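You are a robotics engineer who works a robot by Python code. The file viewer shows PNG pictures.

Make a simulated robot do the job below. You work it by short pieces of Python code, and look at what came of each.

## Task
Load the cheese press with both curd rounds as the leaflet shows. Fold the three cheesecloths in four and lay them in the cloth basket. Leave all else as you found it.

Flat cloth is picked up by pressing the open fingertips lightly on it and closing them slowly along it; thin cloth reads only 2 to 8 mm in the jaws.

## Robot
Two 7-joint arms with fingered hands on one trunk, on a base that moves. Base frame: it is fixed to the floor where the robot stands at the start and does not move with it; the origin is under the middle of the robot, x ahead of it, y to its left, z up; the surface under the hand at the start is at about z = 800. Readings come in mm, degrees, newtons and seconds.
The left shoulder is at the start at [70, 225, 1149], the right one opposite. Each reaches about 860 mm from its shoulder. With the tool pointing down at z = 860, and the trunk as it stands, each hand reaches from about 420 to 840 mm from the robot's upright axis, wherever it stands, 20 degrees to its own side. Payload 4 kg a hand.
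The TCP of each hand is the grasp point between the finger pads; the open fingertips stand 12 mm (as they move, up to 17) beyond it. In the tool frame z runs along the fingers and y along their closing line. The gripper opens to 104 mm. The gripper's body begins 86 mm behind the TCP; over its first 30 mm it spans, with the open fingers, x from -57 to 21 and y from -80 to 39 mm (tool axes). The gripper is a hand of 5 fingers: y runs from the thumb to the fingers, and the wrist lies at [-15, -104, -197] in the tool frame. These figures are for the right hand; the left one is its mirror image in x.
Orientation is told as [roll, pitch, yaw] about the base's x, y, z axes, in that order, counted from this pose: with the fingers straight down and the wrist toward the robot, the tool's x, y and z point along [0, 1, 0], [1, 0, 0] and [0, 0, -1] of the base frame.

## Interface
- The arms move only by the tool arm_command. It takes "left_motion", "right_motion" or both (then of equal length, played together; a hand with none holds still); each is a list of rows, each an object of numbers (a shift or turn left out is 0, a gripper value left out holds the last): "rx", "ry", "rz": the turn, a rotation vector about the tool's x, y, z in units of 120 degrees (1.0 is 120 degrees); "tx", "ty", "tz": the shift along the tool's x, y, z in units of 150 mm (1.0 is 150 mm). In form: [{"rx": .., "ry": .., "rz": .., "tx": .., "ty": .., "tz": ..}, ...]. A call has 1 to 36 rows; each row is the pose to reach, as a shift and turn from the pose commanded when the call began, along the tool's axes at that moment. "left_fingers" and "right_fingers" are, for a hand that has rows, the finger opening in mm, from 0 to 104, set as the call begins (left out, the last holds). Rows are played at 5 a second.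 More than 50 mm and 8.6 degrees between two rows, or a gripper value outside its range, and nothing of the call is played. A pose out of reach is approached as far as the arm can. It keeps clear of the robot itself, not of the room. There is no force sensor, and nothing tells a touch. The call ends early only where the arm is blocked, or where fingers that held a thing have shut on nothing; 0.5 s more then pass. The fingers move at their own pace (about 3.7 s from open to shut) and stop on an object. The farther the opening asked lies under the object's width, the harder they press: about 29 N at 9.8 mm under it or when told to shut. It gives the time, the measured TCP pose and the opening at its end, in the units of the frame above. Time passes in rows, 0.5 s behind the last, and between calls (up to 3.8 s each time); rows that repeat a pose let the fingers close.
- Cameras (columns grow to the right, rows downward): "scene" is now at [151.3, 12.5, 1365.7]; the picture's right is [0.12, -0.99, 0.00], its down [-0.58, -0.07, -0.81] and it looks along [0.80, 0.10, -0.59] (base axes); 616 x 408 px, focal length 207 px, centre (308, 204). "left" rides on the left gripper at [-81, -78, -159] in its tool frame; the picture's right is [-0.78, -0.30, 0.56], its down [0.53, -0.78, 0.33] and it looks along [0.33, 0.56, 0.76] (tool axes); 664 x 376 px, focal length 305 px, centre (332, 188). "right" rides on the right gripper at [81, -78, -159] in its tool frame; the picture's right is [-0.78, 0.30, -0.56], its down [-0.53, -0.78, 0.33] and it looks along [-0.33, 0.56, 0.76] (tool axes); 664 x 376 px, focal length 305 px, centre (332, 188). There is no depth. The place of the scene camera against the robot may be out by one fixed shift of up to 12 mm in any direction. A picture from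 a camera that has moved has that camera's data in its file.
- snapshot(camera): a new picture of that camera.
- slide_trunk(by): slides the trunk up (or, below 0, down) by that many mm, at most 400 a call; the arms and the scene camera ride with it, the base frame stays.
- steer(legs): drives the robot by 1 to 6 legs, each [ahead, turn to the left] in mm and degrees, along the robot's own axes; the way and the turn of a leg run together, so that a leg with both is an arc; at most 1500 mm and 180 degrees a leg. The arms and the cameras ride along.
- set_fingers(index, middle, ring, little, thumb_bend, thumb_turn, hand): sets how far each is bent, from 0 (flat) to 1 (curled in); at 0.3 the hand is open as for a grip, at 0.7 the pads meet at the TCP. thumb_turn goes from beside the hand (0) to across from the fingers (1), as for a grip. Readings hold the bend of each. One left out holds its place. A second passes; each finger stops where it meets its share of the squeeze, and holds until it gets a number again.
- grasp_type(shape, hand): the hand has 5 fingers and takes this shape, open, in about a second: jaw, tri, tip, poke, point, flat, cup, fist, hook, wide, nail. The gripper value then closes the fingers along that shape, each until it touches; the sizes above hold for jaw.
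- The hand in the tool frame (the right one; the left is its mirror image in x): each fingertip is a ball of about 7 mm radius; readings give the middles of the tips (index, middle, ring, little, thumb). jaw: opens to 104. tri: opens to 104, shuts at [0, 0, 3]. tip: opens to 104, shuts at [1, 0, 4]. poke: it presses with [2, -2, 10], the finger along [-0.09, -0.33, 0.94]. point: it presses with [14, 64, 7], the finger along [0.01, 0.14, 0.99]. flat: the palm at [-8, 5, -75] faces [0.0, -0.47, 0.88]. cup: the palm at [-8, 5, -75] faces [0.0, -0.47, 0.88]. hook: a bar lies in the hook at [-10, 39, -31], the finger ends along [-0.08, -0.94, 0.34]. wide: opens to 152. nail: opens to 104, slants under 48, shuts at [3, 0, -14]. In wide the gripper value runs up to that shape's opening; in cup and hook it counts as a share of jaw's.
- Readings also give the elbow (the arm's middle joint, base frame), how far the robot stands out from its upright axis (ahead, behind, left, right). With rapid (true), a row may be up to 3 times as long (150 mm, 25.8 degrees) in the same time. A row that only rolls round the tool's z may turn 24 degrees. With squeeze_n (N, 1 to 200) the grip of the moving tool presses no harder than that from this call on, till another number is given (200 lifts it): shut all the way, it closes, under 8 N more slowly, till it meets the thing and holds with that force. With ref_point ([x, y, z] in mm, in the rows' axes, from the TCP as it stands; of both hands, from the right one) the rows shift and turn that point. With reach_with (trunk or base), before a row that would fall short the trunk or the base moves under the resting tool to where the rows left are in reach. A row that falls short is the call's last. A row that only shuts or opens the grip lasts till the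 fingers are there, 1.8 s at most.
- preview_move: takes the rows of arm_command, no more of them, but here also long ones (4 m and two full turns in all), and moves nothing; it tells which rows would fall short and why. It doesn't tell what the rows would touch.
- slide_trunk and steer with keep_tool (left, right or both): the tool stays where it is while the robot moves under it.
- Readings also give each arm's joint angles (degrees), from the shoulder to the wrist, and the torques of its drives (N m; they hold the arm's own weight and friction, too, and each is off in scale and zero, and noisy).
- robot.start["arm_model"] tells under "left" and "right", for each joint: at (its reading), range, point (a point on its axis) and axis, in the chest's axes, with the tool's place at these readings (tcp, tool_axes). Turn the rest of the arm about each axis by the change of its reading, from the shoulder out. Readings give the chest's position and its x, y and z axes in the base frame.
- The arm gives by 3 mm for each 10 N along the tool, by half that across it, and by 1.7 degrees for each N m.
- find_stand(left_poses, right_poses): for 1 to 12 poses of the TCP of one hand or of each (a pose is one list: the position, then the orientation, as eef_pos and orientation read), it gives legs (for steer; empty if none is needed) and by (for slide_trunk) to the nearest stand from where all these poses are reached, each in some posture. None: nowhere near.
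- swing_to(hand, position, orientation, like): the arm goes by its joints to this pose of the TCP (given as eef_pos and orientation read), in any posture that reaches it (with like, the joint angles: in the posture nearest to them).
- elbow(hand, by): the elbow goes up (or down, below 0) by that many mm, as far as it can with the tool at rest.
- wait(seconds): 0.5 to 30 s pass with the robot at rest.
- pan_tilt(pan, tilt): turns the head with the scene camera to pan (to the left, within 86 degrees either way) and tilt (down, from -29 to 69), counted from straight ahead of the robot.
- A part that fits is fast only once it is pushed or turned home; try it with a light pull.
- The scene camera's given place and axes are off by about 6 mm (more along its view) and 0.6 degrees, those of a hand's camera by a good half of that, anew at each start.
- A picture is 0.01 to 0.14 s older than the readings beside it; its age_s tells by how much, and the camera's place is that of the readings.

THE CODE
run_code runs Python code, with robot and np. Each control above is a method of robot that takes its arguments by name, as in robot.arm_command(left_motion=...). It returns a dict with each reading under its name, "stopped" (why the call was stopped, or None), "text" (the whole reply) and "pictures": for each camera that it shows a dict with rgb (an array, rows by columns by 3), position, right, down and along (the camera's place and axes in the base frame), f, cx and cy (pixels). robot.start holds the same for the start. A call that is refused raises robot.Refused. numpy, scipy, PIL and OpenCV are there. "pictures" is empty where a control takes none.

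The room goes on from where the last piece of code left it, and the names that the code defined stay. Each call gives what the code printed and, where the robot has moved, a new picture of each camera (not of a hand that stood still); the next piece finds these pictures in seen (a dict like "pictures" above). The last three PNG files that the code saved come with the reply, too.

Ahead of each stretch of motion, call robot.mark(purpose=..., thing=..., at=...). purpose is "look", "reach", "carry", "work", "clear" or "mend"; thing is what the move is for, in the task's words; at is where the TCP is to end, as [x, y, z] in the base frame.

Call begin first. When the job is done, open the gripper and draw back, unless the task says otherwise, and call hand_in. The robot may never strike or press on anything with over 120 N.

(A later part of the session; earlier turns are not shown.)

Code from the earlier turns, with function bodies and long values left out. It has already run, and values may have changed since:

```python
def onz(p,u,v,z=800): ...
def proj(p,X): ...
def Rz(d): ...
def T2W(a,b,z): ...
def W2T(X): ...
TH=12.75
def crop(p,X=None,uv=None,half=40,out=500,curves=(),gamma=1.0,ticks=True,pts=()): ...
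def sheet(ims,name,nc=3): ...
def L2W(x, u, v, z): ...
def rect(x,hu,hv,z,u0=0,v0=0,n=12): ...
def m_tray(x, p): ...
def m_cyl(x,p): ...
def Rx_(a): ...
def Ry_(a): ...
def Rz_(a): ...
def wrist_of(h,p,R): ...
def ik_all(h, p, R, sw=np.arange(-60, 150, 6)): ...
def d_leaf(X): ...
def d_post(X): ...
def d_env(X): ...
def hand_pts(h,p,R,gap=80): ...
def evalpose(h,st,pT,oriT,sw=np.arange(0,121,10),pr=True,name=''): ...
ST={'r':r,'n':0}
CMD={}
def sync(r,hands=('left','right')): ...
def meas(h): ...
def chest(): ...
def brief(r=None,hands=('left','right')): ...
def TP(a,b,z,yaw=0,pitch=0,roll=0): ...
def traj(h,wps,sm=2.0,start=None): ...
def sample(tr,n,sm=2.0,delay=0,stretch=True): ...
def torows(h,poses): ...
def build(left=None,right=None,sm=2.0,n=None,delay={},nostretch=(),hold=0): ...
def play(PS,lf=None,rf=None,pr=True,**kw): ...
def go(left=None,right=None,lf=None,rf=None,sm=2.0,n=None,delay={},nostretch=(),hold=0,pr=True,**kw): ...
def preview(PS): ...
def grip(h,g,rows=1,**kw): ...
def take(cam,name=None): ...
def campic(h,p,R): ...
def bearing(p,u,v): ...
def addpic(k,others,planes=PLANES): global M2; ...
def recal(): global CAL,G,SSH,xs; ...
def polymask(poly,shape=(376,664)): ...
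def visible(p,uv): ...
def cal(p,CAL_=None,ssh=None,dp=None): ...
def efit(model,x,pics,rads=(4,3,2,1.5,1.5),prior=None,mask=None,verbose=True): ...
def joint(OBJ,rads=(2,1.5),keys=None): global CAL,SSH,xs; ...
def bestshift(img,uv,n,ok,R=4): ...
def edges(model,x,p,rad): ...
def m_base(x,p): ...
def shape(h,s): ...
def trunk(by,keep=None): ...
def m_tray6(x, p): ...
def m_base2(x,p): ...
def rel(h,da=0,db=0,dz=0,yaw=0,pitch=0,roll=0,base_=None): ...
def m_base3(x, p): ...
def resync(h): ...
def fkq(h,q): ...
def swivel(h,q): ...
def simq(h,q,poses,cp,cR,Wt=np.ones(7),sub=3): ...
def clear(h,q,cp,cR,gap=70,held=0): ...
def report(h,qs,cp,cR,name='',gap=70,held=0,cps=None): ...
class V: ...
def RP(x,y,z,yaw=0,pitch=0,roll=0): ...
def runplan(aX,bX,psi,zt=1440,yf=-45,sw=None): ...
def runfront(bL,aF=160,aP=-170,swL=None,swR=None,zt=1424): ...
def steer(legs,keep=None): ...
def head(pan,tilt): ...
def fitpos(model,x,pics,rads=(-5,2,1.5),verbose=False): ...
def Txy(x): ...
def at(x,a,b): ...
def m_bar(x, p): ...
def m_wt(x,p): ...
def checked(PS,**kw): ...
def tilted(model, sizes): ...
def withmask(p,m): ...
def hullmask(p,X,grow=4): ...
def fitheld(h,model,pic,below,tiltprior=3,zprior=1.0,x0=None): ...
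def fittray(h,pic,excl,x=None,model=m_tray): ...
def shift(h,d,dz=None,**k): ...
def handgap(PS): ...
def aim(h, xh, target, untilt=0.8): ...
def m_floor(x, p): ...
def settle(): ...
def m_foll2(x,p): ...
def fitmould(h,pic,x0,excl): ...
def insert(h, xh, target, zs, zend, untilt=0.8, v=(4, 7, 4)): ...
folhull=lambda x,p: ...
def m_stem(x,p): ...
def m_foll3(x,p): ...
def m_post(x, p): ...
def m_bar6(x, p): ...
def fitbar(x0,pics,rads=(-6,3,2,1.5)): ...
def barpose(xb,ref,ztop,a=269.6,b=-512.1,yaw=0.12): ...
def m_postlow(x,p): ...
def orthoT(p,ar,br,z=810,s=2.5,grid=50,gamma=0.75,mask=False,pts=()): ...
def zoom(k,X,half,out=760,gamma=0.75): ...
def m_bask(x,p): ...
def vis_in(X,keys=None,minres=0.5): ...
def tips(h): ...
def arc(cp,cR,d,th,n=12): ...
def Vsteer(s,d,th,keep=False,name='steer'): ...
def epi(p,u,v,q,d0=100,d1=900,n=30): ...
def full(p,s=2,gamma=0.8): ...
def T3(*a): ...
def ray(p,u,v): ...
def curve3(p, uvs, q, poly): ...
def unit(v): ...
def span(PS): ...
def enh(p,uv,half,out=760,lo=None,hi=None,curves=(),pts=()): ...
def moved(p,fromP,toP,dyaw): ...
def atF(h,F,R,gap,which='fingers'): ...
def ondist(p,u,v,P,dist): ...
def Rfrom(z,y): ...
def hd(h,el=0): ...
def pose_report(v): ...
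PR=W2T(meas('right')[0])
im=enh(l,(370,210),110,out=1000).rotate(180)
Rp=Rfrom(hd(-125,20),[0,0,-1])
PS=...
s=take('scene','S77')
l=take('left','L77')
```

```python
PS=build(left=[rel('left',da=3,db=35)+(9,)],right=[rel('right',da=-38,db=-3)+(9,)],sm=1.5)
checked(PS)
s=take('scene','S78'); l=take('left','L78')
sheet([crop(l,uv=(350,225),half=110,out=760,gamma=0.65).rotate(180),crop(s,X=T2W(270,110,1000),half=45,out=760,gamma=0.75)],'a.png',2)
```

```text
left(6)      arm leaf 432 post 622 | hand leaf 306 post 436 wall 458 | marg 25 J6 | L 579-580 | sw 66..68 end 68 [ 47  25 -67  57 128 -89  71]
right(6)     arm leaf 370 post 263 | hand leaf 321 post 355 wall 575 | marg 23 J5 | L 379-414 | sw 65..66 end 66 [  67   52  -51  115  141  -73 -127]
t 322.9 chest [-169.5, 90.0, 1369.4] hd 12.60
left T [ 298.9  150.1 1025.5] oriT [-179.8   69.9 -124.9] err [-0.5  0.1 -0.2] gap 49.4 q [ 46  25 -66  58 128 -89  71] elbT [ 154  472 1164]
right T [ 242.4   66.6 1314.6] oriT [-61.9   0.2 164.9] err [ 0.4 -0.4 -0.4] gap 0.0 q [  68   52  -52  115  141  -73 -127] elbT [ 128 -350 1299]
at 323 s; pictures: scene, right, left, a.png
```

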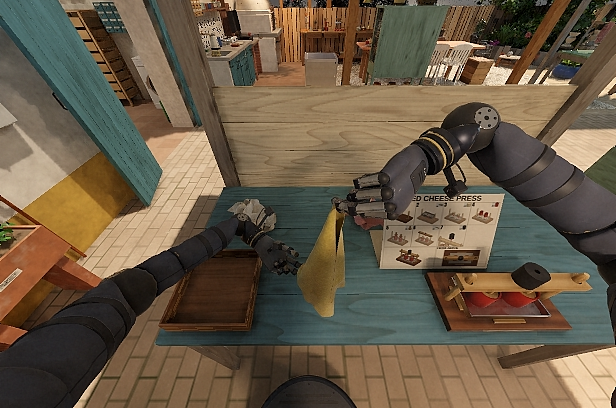

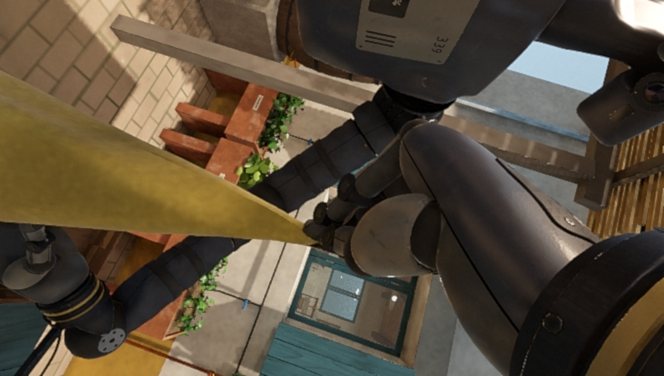

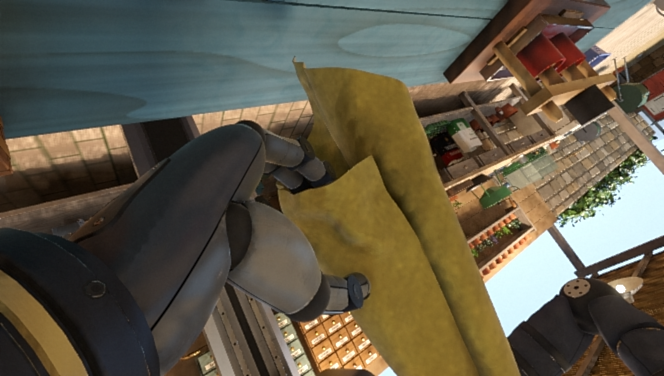

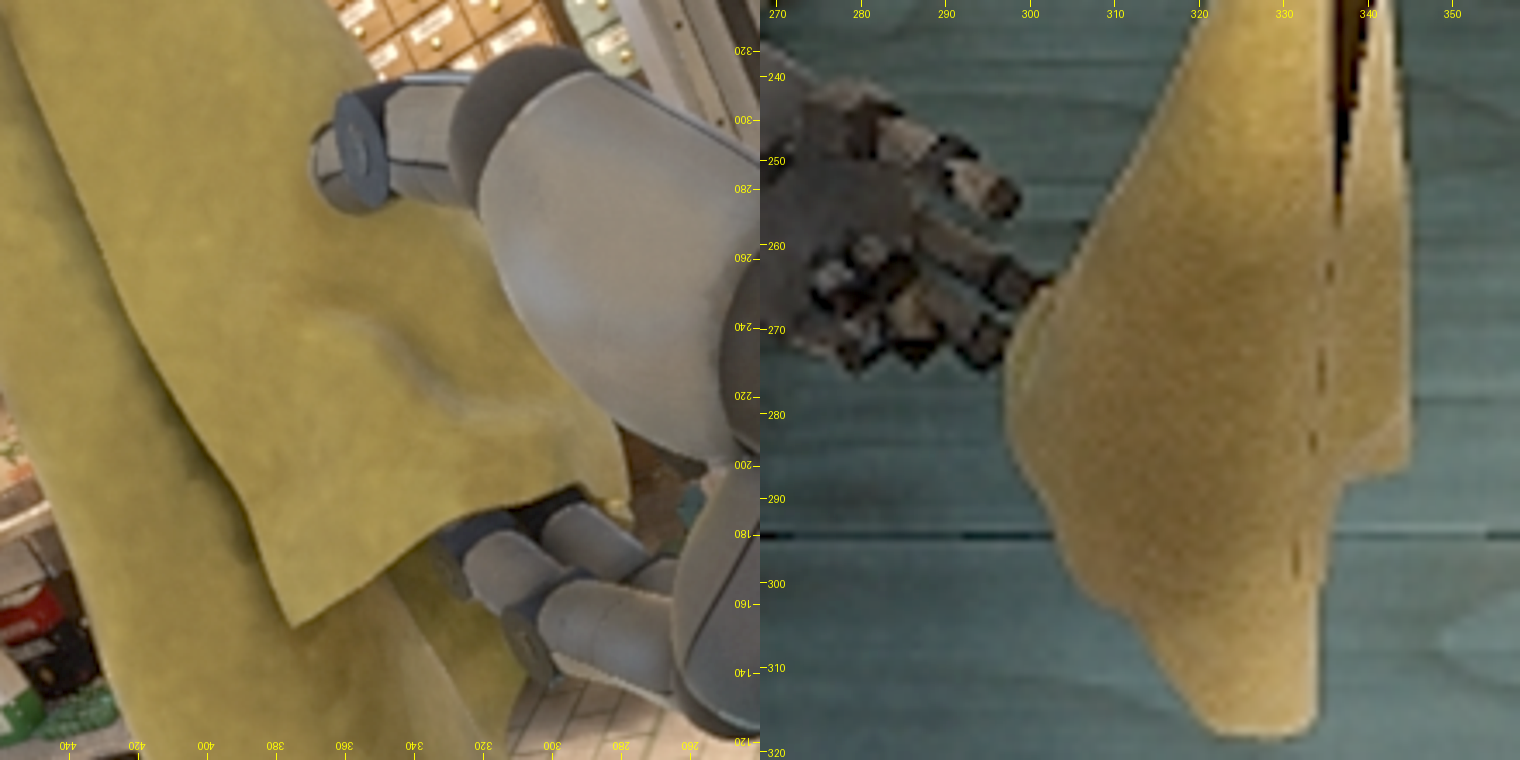

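```python
PS=build(left=[rel('left',da=3,dz=11)+(8,),rel('left',da=30,db=-2,dz=16)+(8,)],sm=1.5)
checked(PS)
s=take('scene','S79'); l=take('left','L79')
sheet([crop(l,uv=(350,225),half=110,out=760,gamma=0.65,pts=tips('left')[:2]).rotate(180),crop(s,X=T2W(270,110,1000),half=45,out=760,gamma=0.75)],'a.png',2)
```

```text
left(7)      arm leaf 457 post 654 | hand leaf 321 post 468 wall 428 | marg 21 J6 | L 578-597 | sw 67..68 end 67 [ 51  21 -66  50 128 -93  71]
t 326.6 chest [-169.6, 90.0, 1369.4] hd 12.60
left T [ 328.6  148.3 1041.9] oriT [-179.7   69.9 -124.8] err [-0.8  0.3  0.2] gap 49.4 q [ 50  21 -65  50 128 -93  71] elbT [ 173  451 1176]
at 327 s; pictures: scene, left, a.png
```

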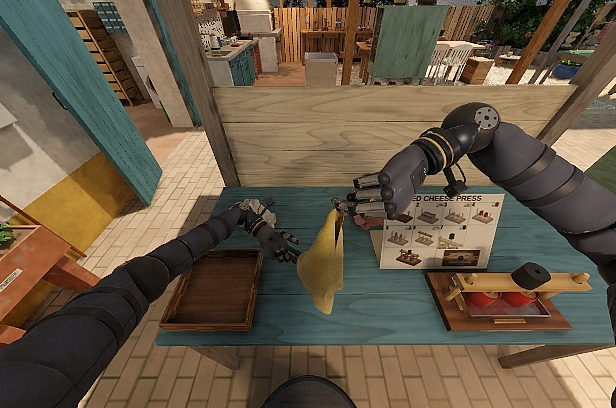

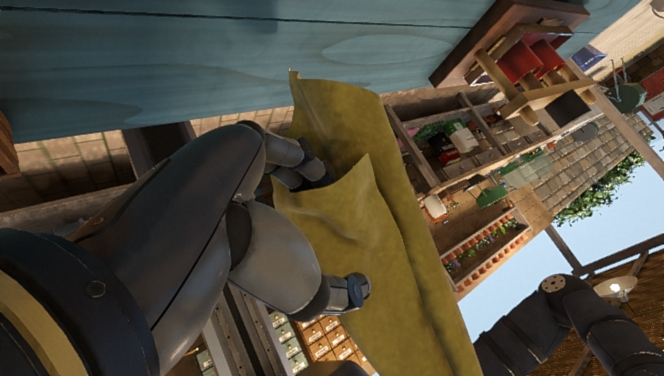

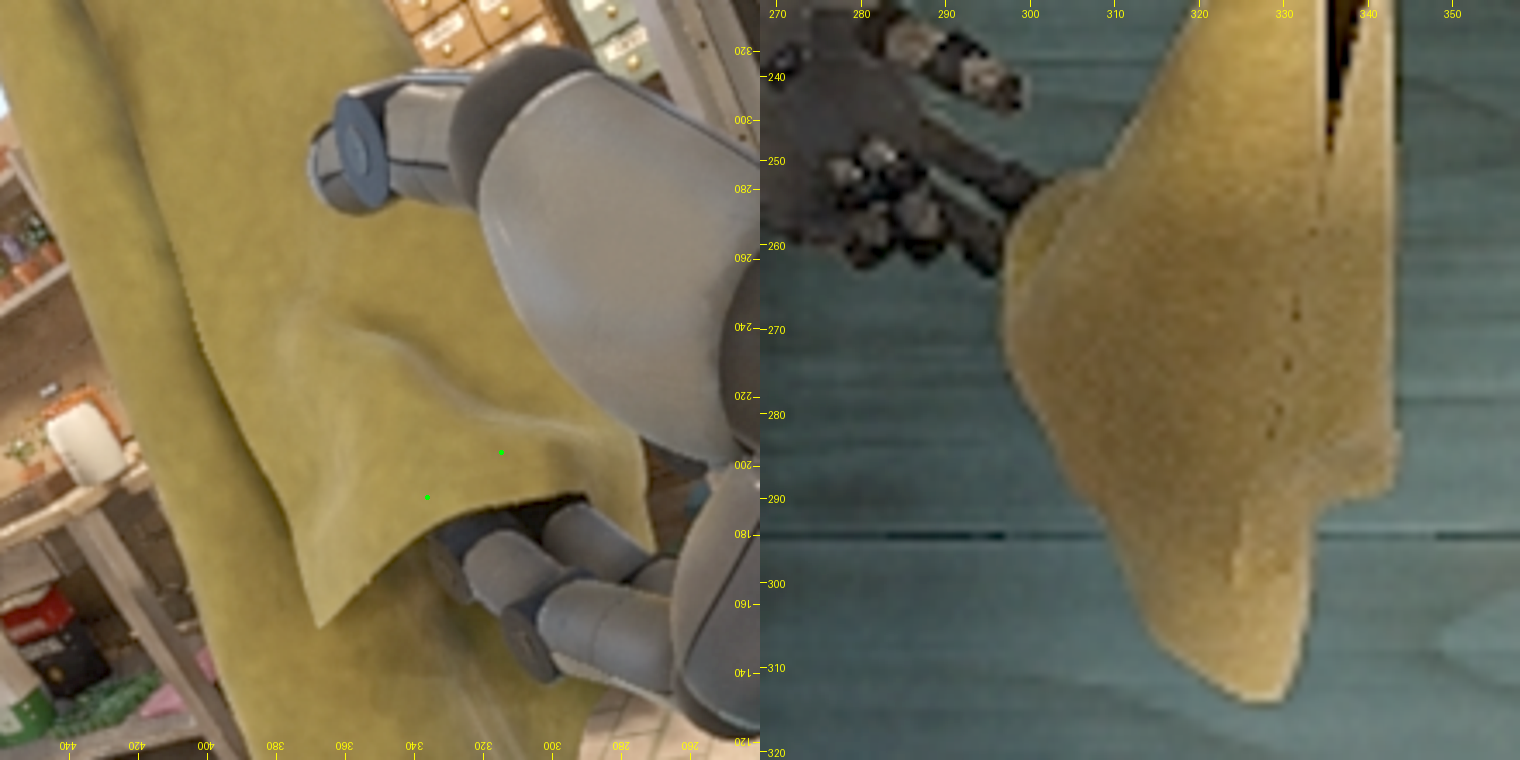

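```python
p,R=CMD['left']; Fw=p+R@[0,32,4]
R2=Rfrom(hd(-125,35),[0,0,-1])
PS=build(left=[(Fw-R2@[0,6,4]+[0,0,4],R2,4,3)],sm=1,hold=2)
checked(PS,lf=0,squeeze_n=15)
print(ST['r']['left_fingertips'])
s=take('scene','S80'); l=take('left','L80')
sheet([crop(l,uv=(350,225),half=110,out=760,gamma=0.65).rotate(180),crop(s,X=T2W(270,110,1000),half=45,out=760,gamma=0.75)],'a.png',2)
```

```text
left(9)      arm leaf 445 post 646 | hand leaf 309 post 453 wall 428 | marg 6 J6 | L 601-638 | sw 62..66 end 62 [  50    6  -64   18  133 -109   56]
t 329.1 chest [-169.5, 89.8, 1369.4] hd 12.60
left T [ 324.8  141.4 1019.9] oriT [-179.7   55.  -124.6] err [-0.  -0.1  0.3] gap 0.0 q [  50    7  -63   19  132 -108   56] elbT [ 182  370 1163]
[[-10.2, 2.8, 3.8], [8.1, 3.0, 5.1], [25.6, -7.3, -55.2], [36.4, -7.7, -62.0], [0.0, -8.7, 4.2]]
at 329 s; pictures: scene, left, a.png
```

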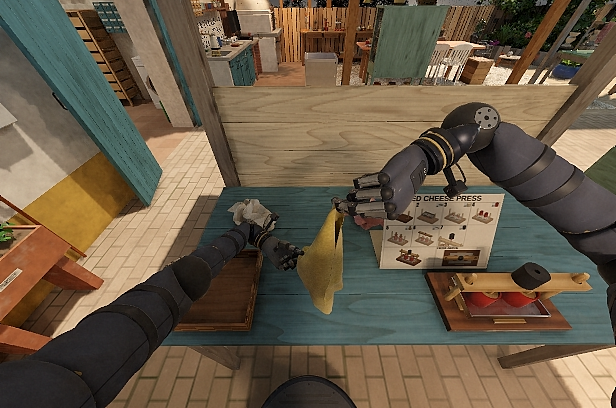

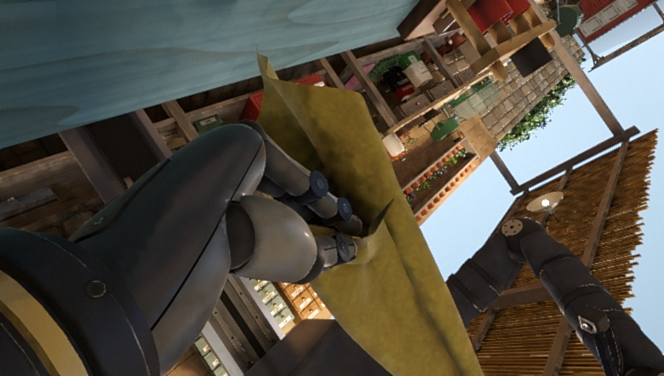

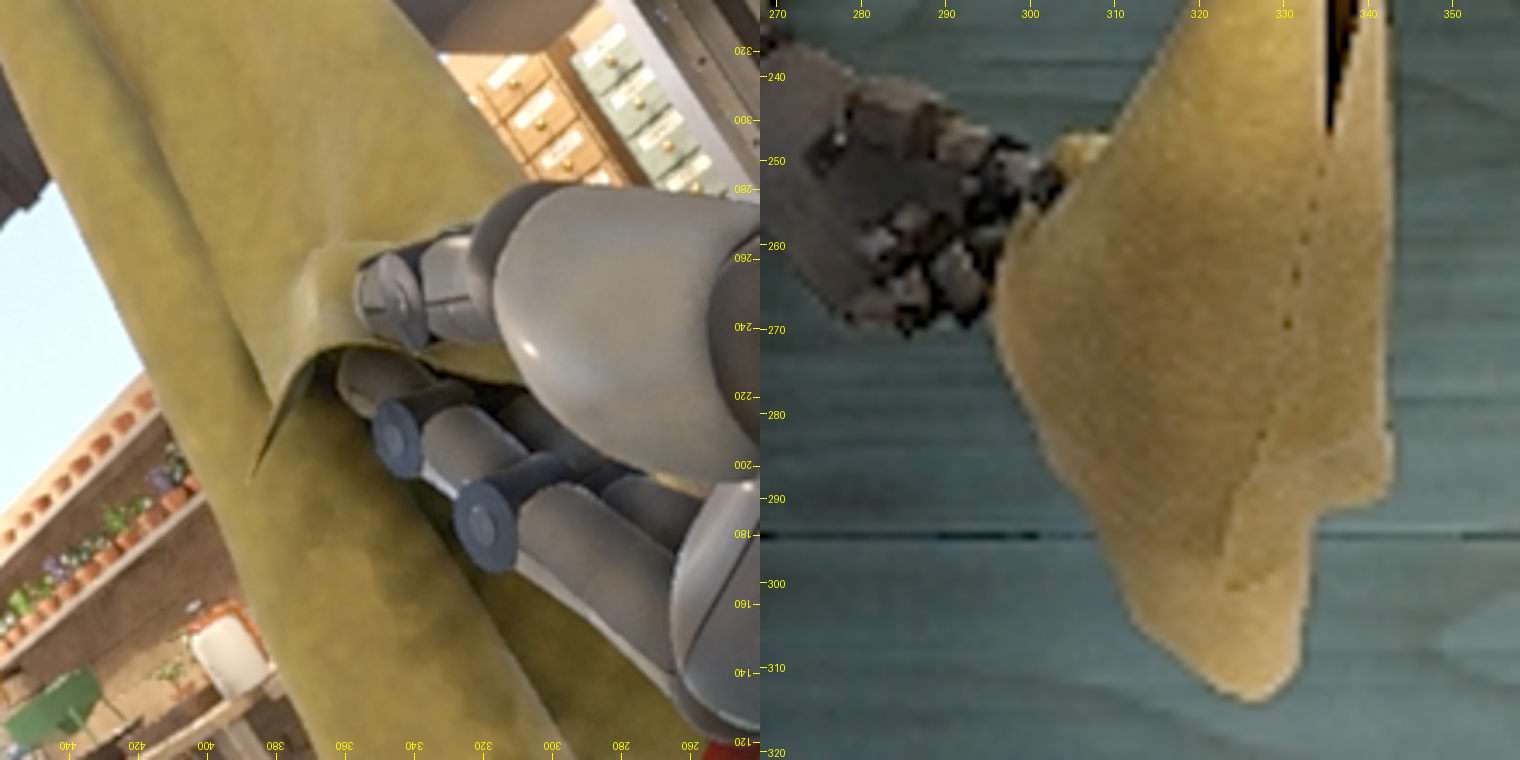

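```python
def Hp(h,e,psi):
    inw=np.array([0,1. if h=='right' else -1.,0]); up=np.array([0,0,1.]); e_=np.radians(e); p_=np.radians(psi)
    z=inw*np.cos(e_)-up*np.sin(e_); s0=-inw*np.sin(e_)-up*np.cos(e_); x=s0*np.cos(p_)+np.array([-1.,0,0])*np.sin(p_)
    return Rz(TH)@np.c_[x,np.cross(z,x),z]
def HP(h,a,b,z,e,psi): return (T2W(a,b,z),Hp(h,e,psi))
bc=85; hw=156
Rw=[HP('right',330,0,1290,32,30),HP('right',420,bc-hw,1200,40,45)]
Lw=[(T2W(350,205,1085),Rfrom(hd(-100,0),[0.6,0,-0.8])),HP('left',420,bc+hw-2,1168,30,30)]
PS=build(left=[w+(22,6.5) for w in Lw],right=[w+(22,6.5) for w in Rw],sm=3)
print(span(PS),handgap(PS))
vr=V('right').go(Rw,'R spread').go([HP('right',200,bc-hw,985,60,55)],'R half').go([HP('right',300,bc-hw,930,70,70),HP('right',375,bc-hw,822,75,80)],'R fold'); pose_report(vr)
vl=V('left').go(Lw,'L spread').go([HP('left',200,bc+hw,953,50,40)],'L half').go([HP('left',280,bc+hw,915,60,55),HP('left',343,bc+hw,825,65,70)],'L fold'); pose_report(vl)
```

```text
[314. 310. 305. 299. 295. 292. 291. 290. 289. 288. 286. 285. 285. 287.
 291. 298. 304. 309. 312.] 240.61272372484353
R spread (9) arm leaf 173 post 247 | hand leaf 156 post 239 wall 405 | marg 4 J6 | L 390-609 | sw 66..69 end 69 [  71   34  -63   43  146 -110 -128]
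R half (9)   arm leaf 156 post 115 | hand leaf 156 post 112 wall 415 | marg 7 J6 | L 450-601 | sw 70..94 end 94 [  41   64  -72   98  134  -68 -125]
R fold (8)   arm leaf 35 post 86 | hand leaf 19 post 99 wall 502 | marg 28 J4 | L 458-628 | sw 84..93 end 84 [  48   25  -75   30  130  -71 -123]
      elbow [ 155. -223. 1167.] wrist [ 408. -219.  987.]
L spread (15) arm leaf 451 post 653 | hand leaf 310 post 456 wall 434 | marg 10 J6 | L 404-631 | sw 61..75 end 74 [ 57  55 -60 109  71 -49  97]
L half (9)   arm leaf 588 post 657 | hand leaf 413 post 558 wall 491 | marg 11 J4 | L 295-397 | sw 74..79 end 76 [ 26  57 -75 132  13 -64 132]
L fold (7)   arm leaf 402 post 540 | hand leaf 356 post 539 wall 532 | marg 13 J4 | L 304-503 | sw 62..74 end 62 [ 37  26 -72  84  28 -79 131]
      elbow [ 112.  478. 1129.] wrist [ 293.  240. 1043.]
at 329 s; pictures: none, as the robot has not moved
```

```python
Rw=[HP('right',320,0,1290,32,32),HP('right',390,bc-hw,1200,40,55)]
Lw=[(T2W(340,205,1085),Rfrom(hd(-100,0),[0.6,0,-0.8])),HP('left',390,bc+hw-2,1168,30,30)]
PS=build(left=[w+(22,6.5) for w in Lw],right=[w+(22,6.5) for w in Rw],sm=3)
print(span(PS),handgap(PS))
robot.mark(purpose='work',thing='yellow cheesecloth',at=list(map(float,T2W(390,bc+hw,1168))))
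checked(PS)
```

```text
[314. 310. 305. 299. 295. 292. 291. 290. 289. 288. 286. 285. 285. 287.
 291. 298. 304. 309. 312.] 240.16170513736603
left(19)     arm leaf 449 post 651 | hand leaf 310 post 455 wall 433 | marg 9 J6 | L 375-634 | sw 61..76 end 75 [ 54  58 -59 116  68 -49 101]
right(19)    arm leaf 175 post 228 | hand leaf 174 post 219 wall 448 | marg 10 J5 | L 383-573 | sw 67..72 end 72 [  65   44  -62   60  152  -99 -117]
t 334.0 chest [-169.6, 90.1, 1369.9] hd 12.60
left T [ 389.9  239.5 1167.7] oriT [-56.3  25.6  16.2] err [-0.1  0.5 -0.3] gap 0.0 q [ 57  59 -62 116  68 -47 102] elbT [  86  622 1276]
right T [ 390.7  -70.9 1199.6] oriT [-34.3 -38.7 137.2] err [ 0.7  0.1 -0.4] gap 0.0 q [  63   43  -57   60  149  -99 -116] elbT [ 154 -313 1265]
at 334 s; pictures: scene, right, left
```

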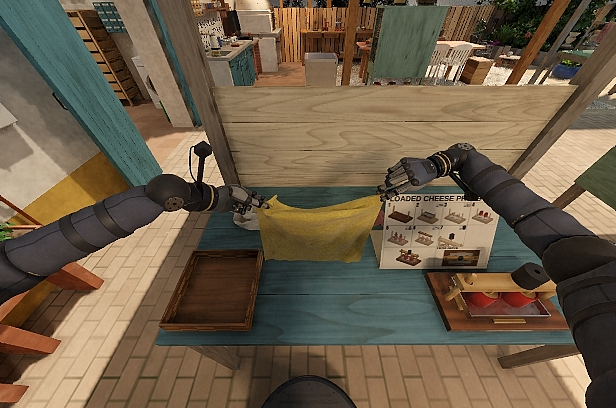

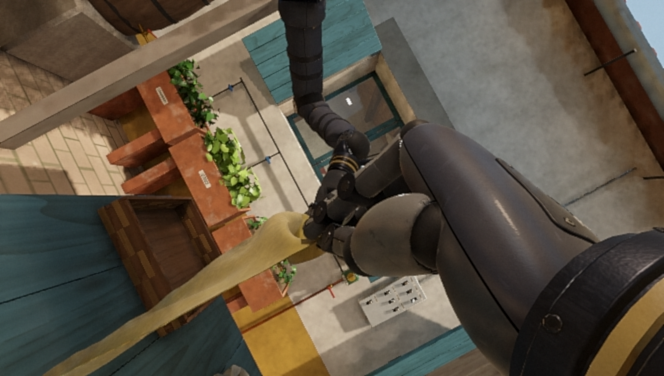

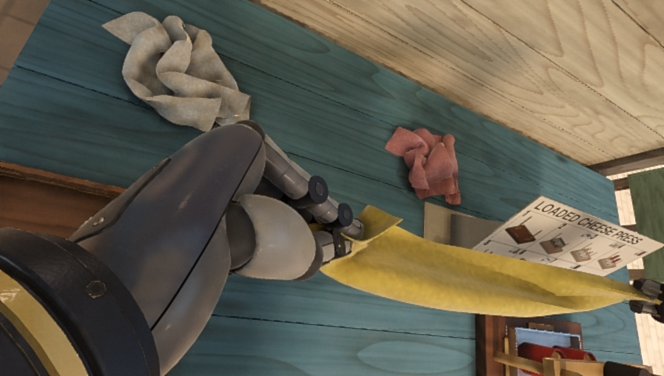

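```python
s=take('scene','S81'); l=take('left','L81'); rr=take('right','R81')
crop(s,X=T2W(390,85,1050),half=90,out=900,gamma=0.75).save('a.png'); sheet([full(l,1.2),full(rr,1.2)],'b.png',2); print(ST['r']['left_fingertips'],ST['r']['right_fingertips'])
```

```text
[[-9.8, -1.2, 3.2], [12.2, -0.2, 4.1], [24.9, -3.8, -66.2], [37.1, -5.7, -70.8], [0.3, -3.7, 3.2]] [[9.6, 0.0, 4.0], [-13.1, 1.7, 4.3], [-25.8, -3.4, -65.8], [-37.3, -5.6, -70.5], [-1.7, -0.4, 1.9]]
at 335 s; pictures: a.png, b.png
```

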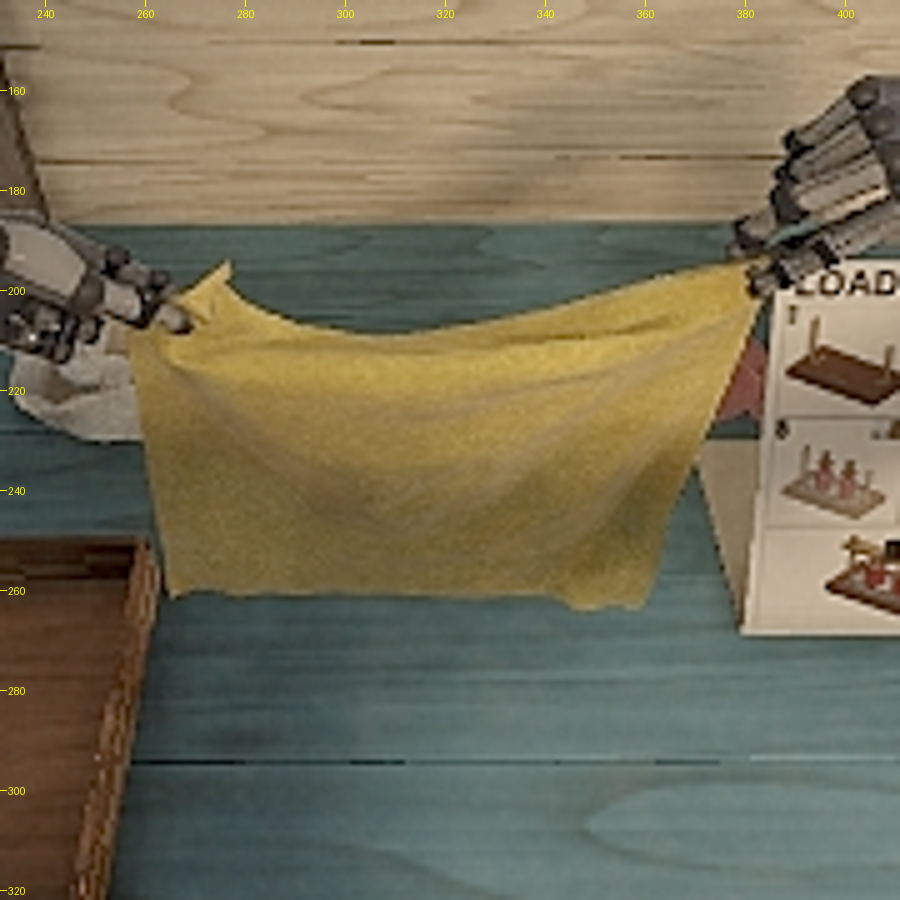

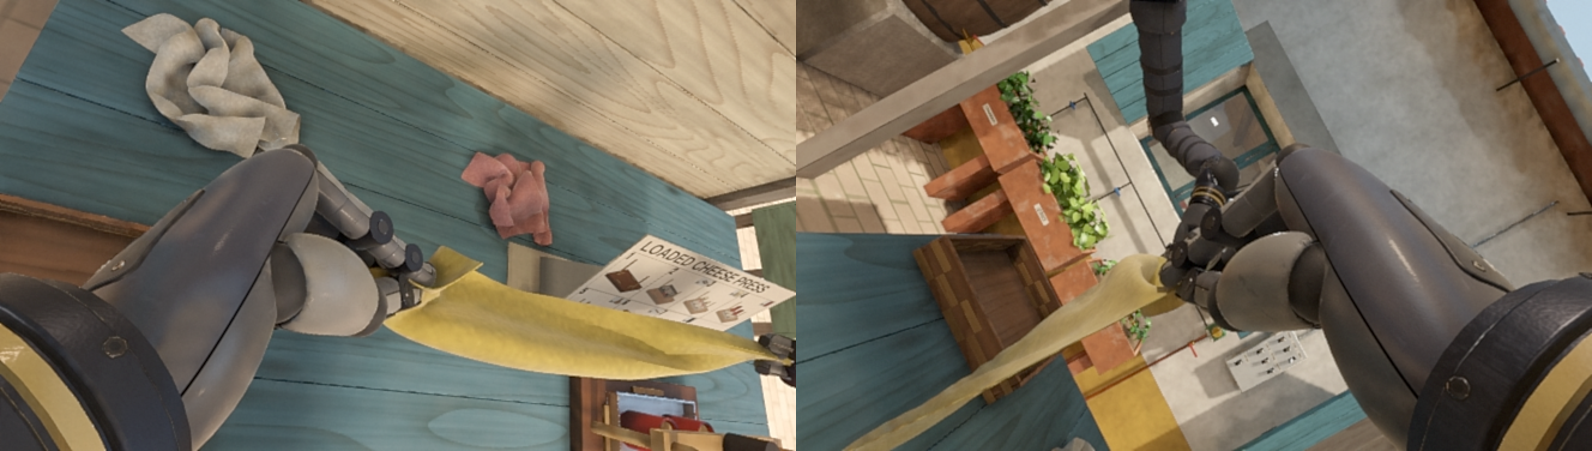

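```python
def ona(p,u,v,a):
    o,d=ray(p,u,v); o=W2T(o); d=W2T(d); return o+d*(a-o[0])/d[0]
for uv in [(265,262),(300,261),(335,261.5),(360,263.5),(256.5,210),(277,194),(305,208.5),(380,194)]: print(uv,ona(s,*uv,390).round(0))
X,e=T3((s,277,194),(l,403,220)); print('tab',X.round(1),e)
```

```text
(265, 262) [390. 287. 865.]
(300, 261) [390. 155. 872.]
(335, 261.5) [390.  24. 868.]
(360, 263.5) [390. -72. 852.]
(256.5, 210) [ 390.  267. 1149.]
(277, 194) [ 390.  203. 1209.]
(305, 208.5) [ 390.  132. 1154.]
(380, 194) [ 390.  -62. 1207.]
tab [ 404.9  207.3 1193.8] 1.5
at 335 s; pictures: none, as the robot has not moved
```

```python
bR,bL=-75,240
Rw=[HP('right',360,bR,1140,45,55),HP('right',185,bR,975,58,58)]
Lw=[HP('left',360,bL,1106,35,30),HP('left',185,bL,943,50,40)]
PS=build(left=[w+(22,) for w in Lw],right=[w+(22,) for w in Rw],sm=2)
print(span(PS))
robot.mark(purpose='work',thing='yellow cheesecloth, first fold',at=list(map(float,T2W(185,bL,943))))
checked(PS)
s=take('scene','S82'); l=take('left','L82'); rr=take('right','R82')
orthoT(s,(100,480),(-160,340),z=804,s=2.2,grid=50).save('a.png')
```

```text
[312. 313. 315. 316. 317. 317. 317. 317. 317. 317. 317. 317. 317. 317.
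 317. 317. 317.]
left(17)     arm leaf 590 post 657 | hand leaf 419 post 559 wall 514 | marg 11 J4 | L 294-373 | sw 75..81 end 75 [ 24  57 -77 132   9 -63 134]
right(17)    arm leaf 154 post 96 | hand leaf 153 post 95 wall 450 | marg 15 J5 | L 450-572 | sw 68..94 end 94 [  33   64  -66   98  135  -68 -127]
t 338.8 chest [-169.5, 90.0, 1369.3] hd 12.60
left T [184.7 240.3 943. ] oriT [-32.8  24.6  32.6] err [-0.3  0.3  0. ] gap 0.0 q [ 24  57 -77 132   9 -63 134] elbT [   9  617 1193]
right T [185.3 -75.7 974.6] oriT [-18.2 -26.8 126.2] err [ 0.3 -0.7 -0.4] gap 0.0 q [  33   65  -67   98  135  -68 -127] elbT [  15 -390 1241]
at 339 s; pictures: scene, right, left, a.png
```

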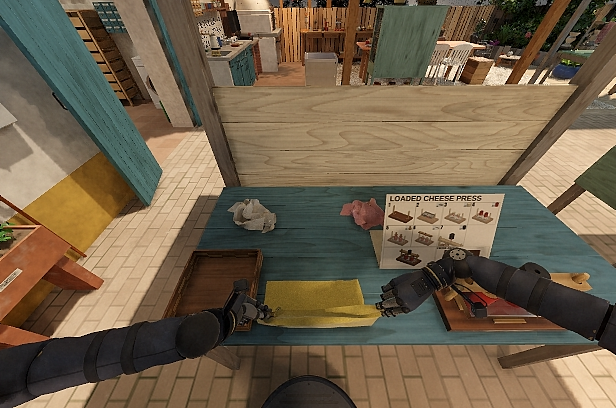

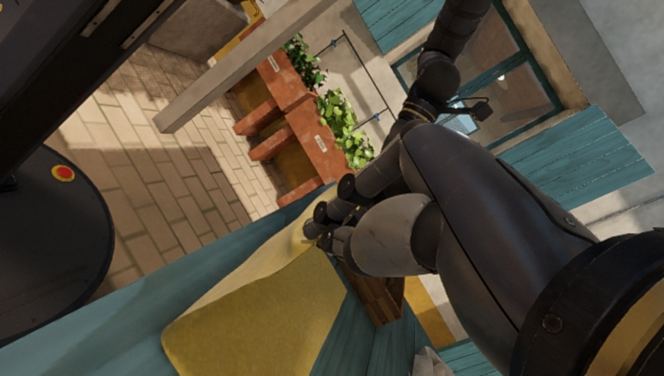

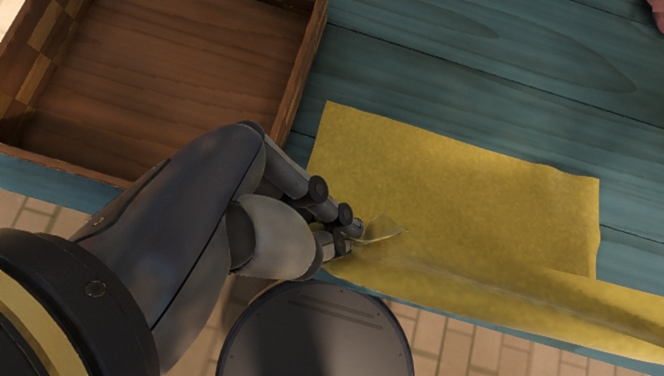

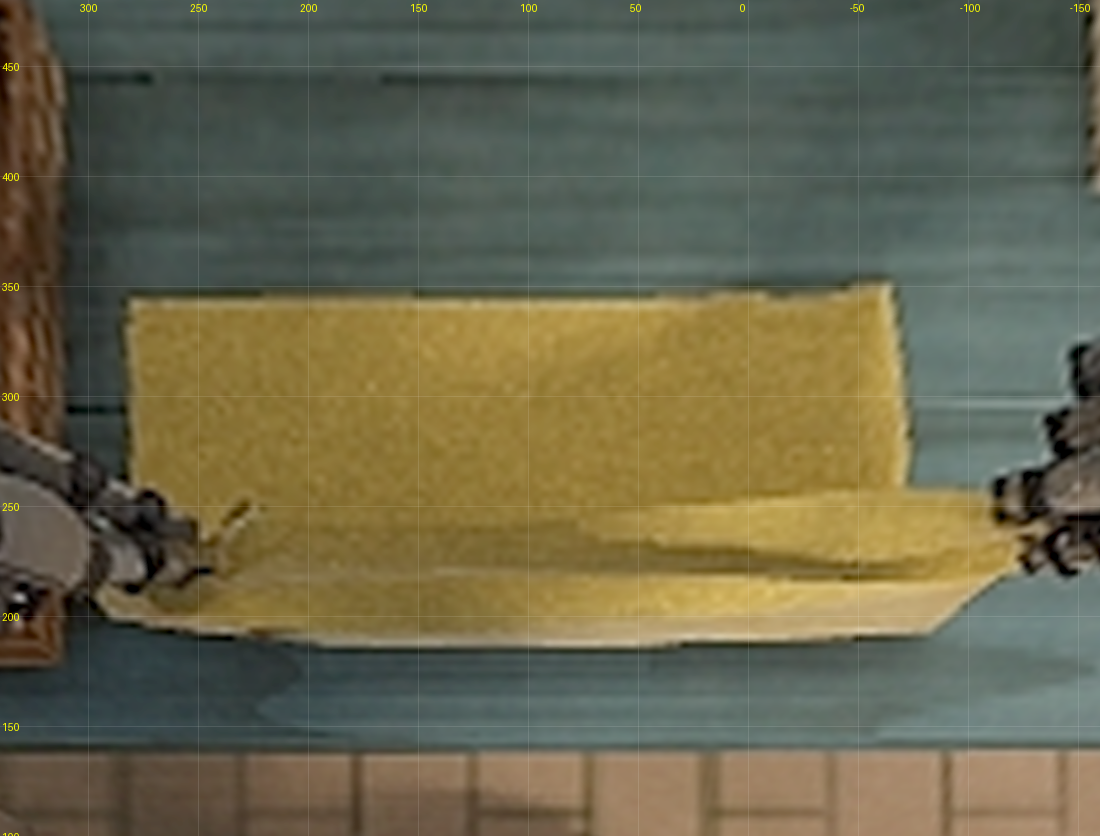

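```python
orthoT(l,(120,400),(-120,330),z=803,s=2.6,grid=20).save('a.png')
for uv in [(327.5,100.5),(599.5,178)]: print(W2T(onz(l,*uv,803)).round(1))
print(np.round([W2T(t) for t in tips('left')[[0,1,4]]],1)); print(np.round([W2T(t) for t in tips('right')[[0,1,4]]],1))
sheet([crop(l,uv=(355,235),half=60,out=700,gamma=0.7),crop(rr,uv=(310,240),half=60,out=700,gamma=0.7)],'b.png',2)
```

```text
[343.6 282.2 803. ]
[352.  -64.8 803. ]
[[191.6 232.2 946.3]
 [176.7 244.7 933.9]
 [181.6 236.6 941.9]]
[[177.7 -78.2 969.5]
 [195.5 -66.3 975.4]
 [186.9 -74.2 973.3]]
at 339 s; pictures: a.png, b.png
```

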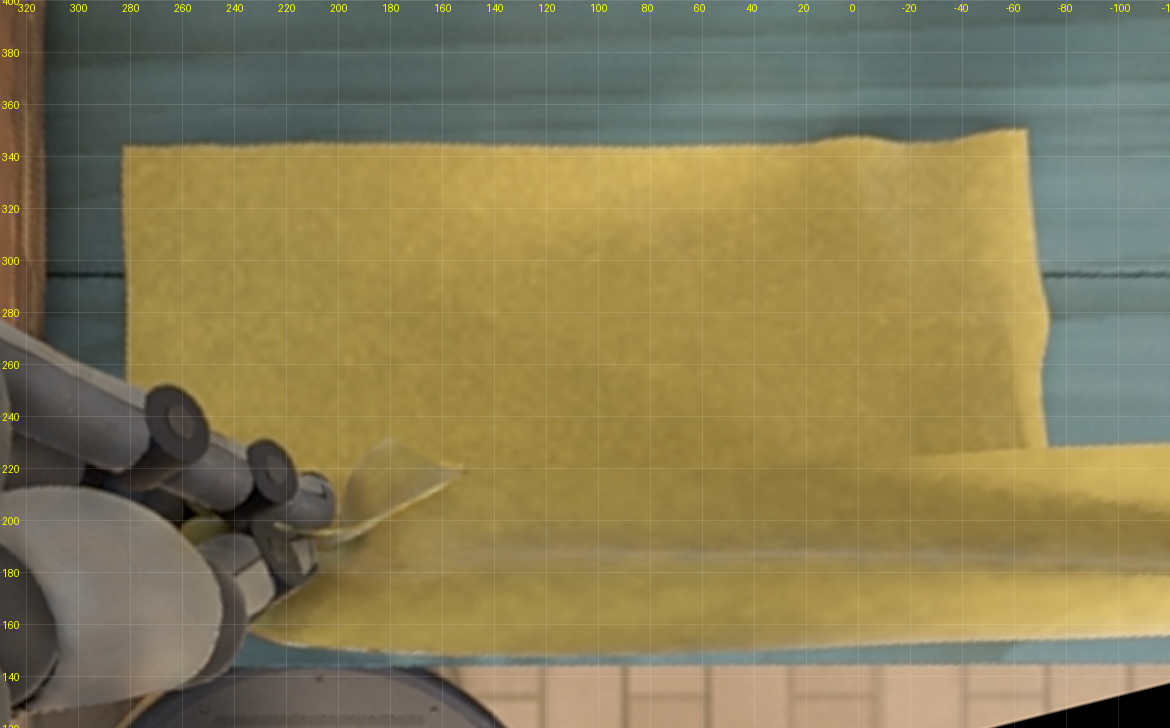

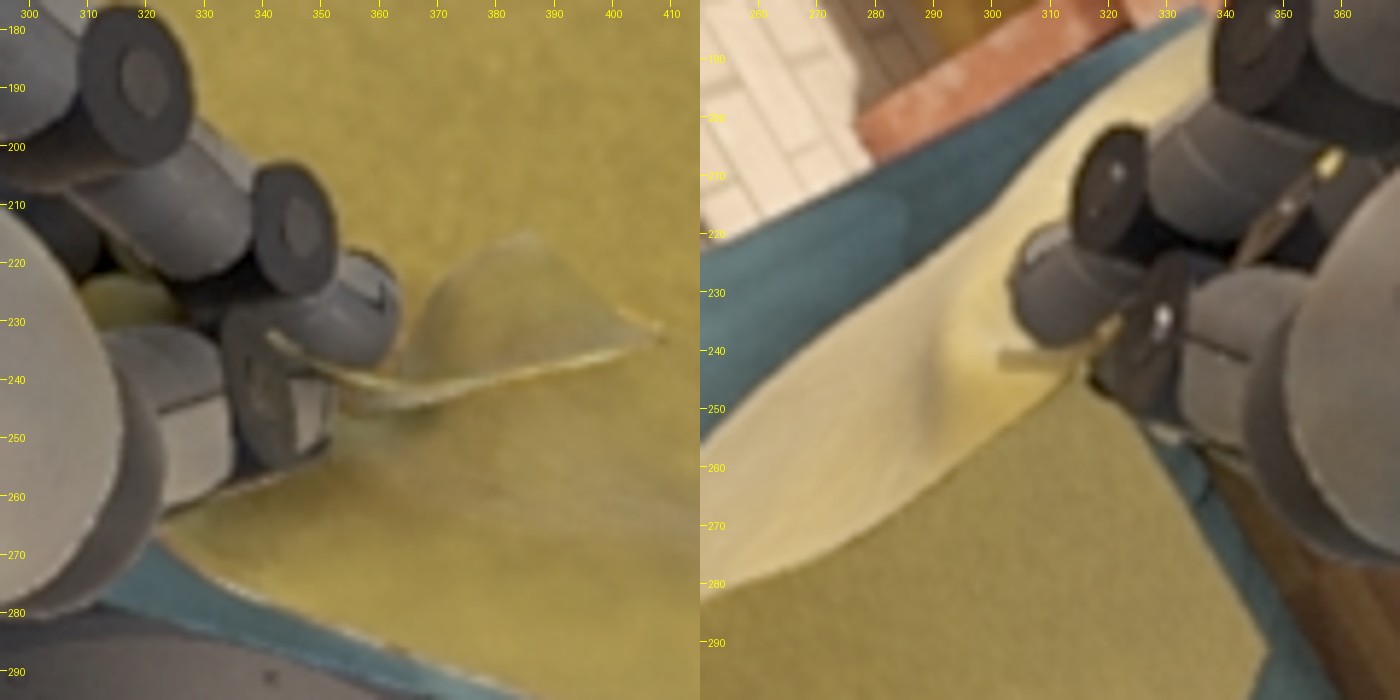

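```python
def boxdist(P,lo,hi):
    d=np.maximum(np.maximum(np.array(lo)-P,P-np.array(hi)),0); return np.linalg.norm(d,axis=-1)
def basketgap(h,poses,gap=70):
    m=1e9
    for p,R in poses:
        try: X,rad=hand_pts(h,p,R,gap)
        except TypeError: X,rad=hand_pts(h,p,R)
        X=np.array([W2T(x) for x in X])
        for lo,hi in [((176,310,800),(448,318,859)),((176,574,800),(448,582,859)),((176,310,800),(184,582,859)),((440,310,800),(448,582,859))]:
            m=min(m,(boxdist(X,lo,hi)-rad).min())
    return round(m,1)
Rw=[HP('right',240,-69,955,62,66),HP('right',298,-63,905,66,76),HP('right',335,-58,850,68,84),HP('right',343,-57,821,68,88)]
Lw=[HP('left',225,247,927,56,52),HP('left',268,255,888,63,66),HP('left',298,262,846,68,78),HP('left',305,263,822,70,82)]
PS=build(left=[w+(15,5) for w in Lw],right=[w+(17,5) for w in Rw],sm=2)
print(span(PS),'basket',basketgap('left',PS['left'],30))
cp,cR=chest()
for h,v in PS.items(): report(h,simq(h,ST['r'][h+'_joint angles'],v,cp,cR,sub=2),cp,cR,h+'(%d)'%len(v))
```

```text
[317. 317. 317. 318. 318. 318. 319. 319. 320. 321. 321. 322. 322. 322.
 322. 322.] basket -10.8
left(16)     arm leaf 405 post 534 | hand leaf 376 post 534 wall 550 | marg 11 J4 | L 297-493 | sw 61..75 end 61 [ 35  27 -72  87  29 -89 142]
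right(16)    arm leaf 63 post 64 | hand leaf 45 post 88 wall 548 | marg 29 J5 | L 453-609 | sw 82..94 end 82 [  40   32  -69   44  133  -65 -118]
at 339 s; pictures: none, as the robot has not moved
```

```python
Rw=[HP('right',240,-72,955,62,66),HP('right',298,-68,905,66,76),HP('right',335,-64,850,68,84),HP('right',343,-63,821,68,88)]
Lw=[HP('left',225,244,927,58,54),HP('left',268,249,888,67,70),HP('left',298,253,846,75,84),HP('left',305,254,823,78,88)]
PS=build(left=[w+(15,5) for w in Lw],right=[w+(17,5) for w in Rw],sm=2)
print(span(PS),'basket',basketgap('left',PS['left'],30),basketgap('left',PS['left'],14))
robot.mark(purpose='work',thing='yellow cheesecloth, first fold',at=list(map(float,T2W(305,254,823))))
if basketgap('left',PS['left'],30)>0:
    checked(PS)
    s=take('scene','S83'); l=take('left','L83'); rr=take('right','R83')
    orthoT(s,(100,480),(-160,340),z=806,s=2.2,grid=50).save('a.png')
```

```text
[317. 317. 317. 317. 317. 318. 318. 318. 319. 319. 319. 319. 319. 319.
 319. 319.] basket 7.8 15.8
left(16)     arm leaf 363 post 493 | hand leaf 348 post 492 wall 541 | marg 11 J4 | L 296-514 | sw 56..75 end 56 [ 36  19 -72  80  27 -99 146]
right(16)    arm leaf 63 post 60 | hand leaf 43 post 85 wall 548 | marg 29 J5 | L 453-610 | sw 82..94 end 82 [  40   32  -68   43  133  -66 -119]
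t 343.1 chest [-169.6, 90.0, 1370.1] hd 12.59
left T [304.7 254.1 823.1] oriT [-0.5 12.1 88. ] err [-0.3  0.1  0.1] gap 0.0 q [ 35  19 -71  80  26 -99 146] elbT [ 112  440 1113]
right T [343.7 -63.1 820.3] oriT [ -1.1 -21.9  92.1] err [ 0.7 -0.1 -0.7] gap 0.0 q [  39   32  -68   42  133  -66 -119] elbT [ 114 -258 1151]
at 343 s; pictures: scene, right, left, a.png
```

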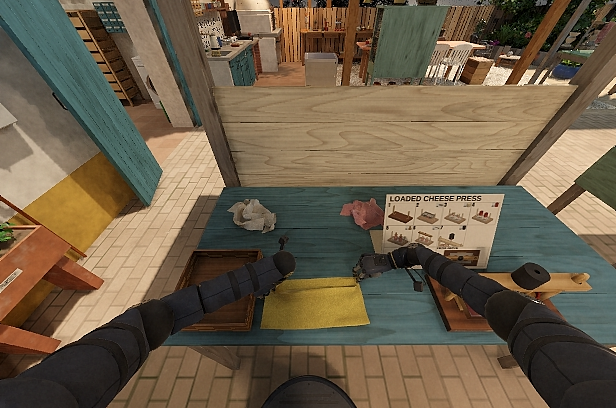

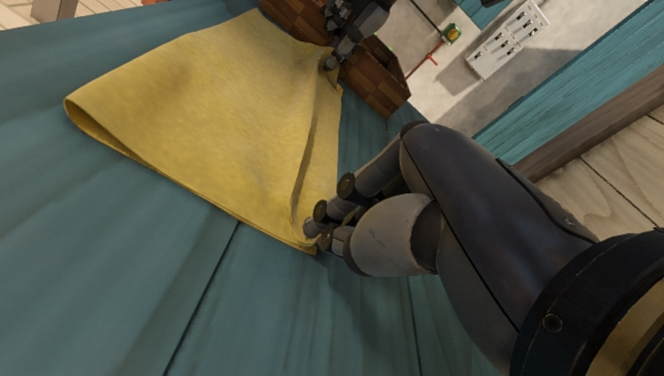

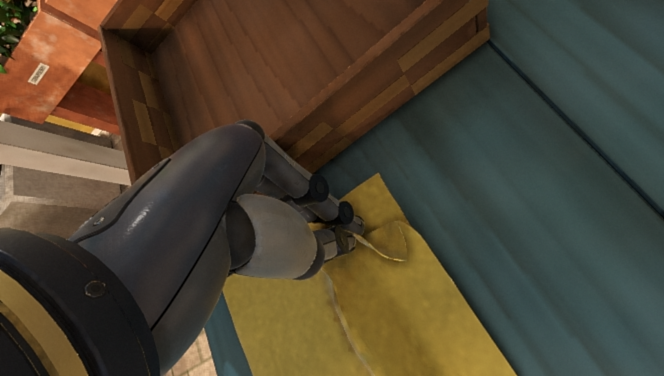

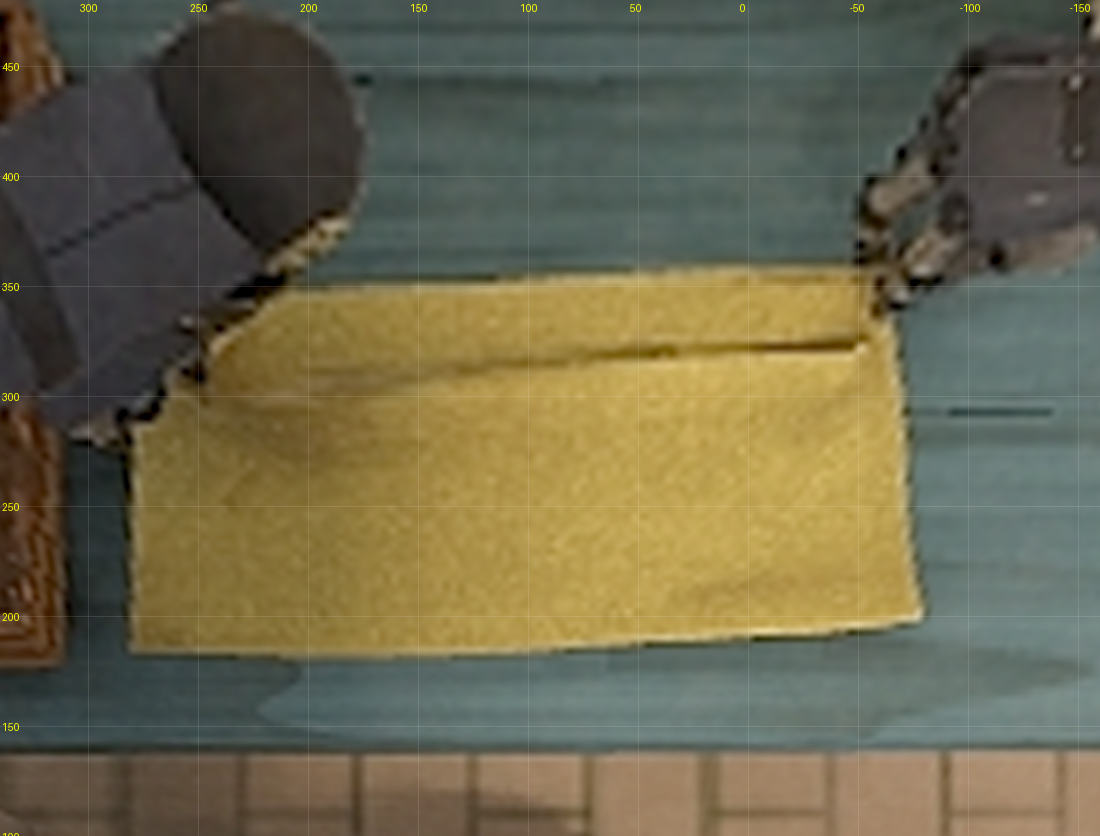

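```python
s=take('scene','S83'); l=take('left','L83'); rr=take('right','R83')
crop(rr,uv=(250,150),half=130,out=1040,gamma=0.7).save('a.png'); crop(l,uv=(370,260),half=110,out=880,gamma=0.7).save('b.png')
orthoT(rr,(150,400),(-120,330),z=806,s=2.6,grid=20).save('c.png')
```

```text
at 343 s; pictures: a.png, b.png, c.png
```

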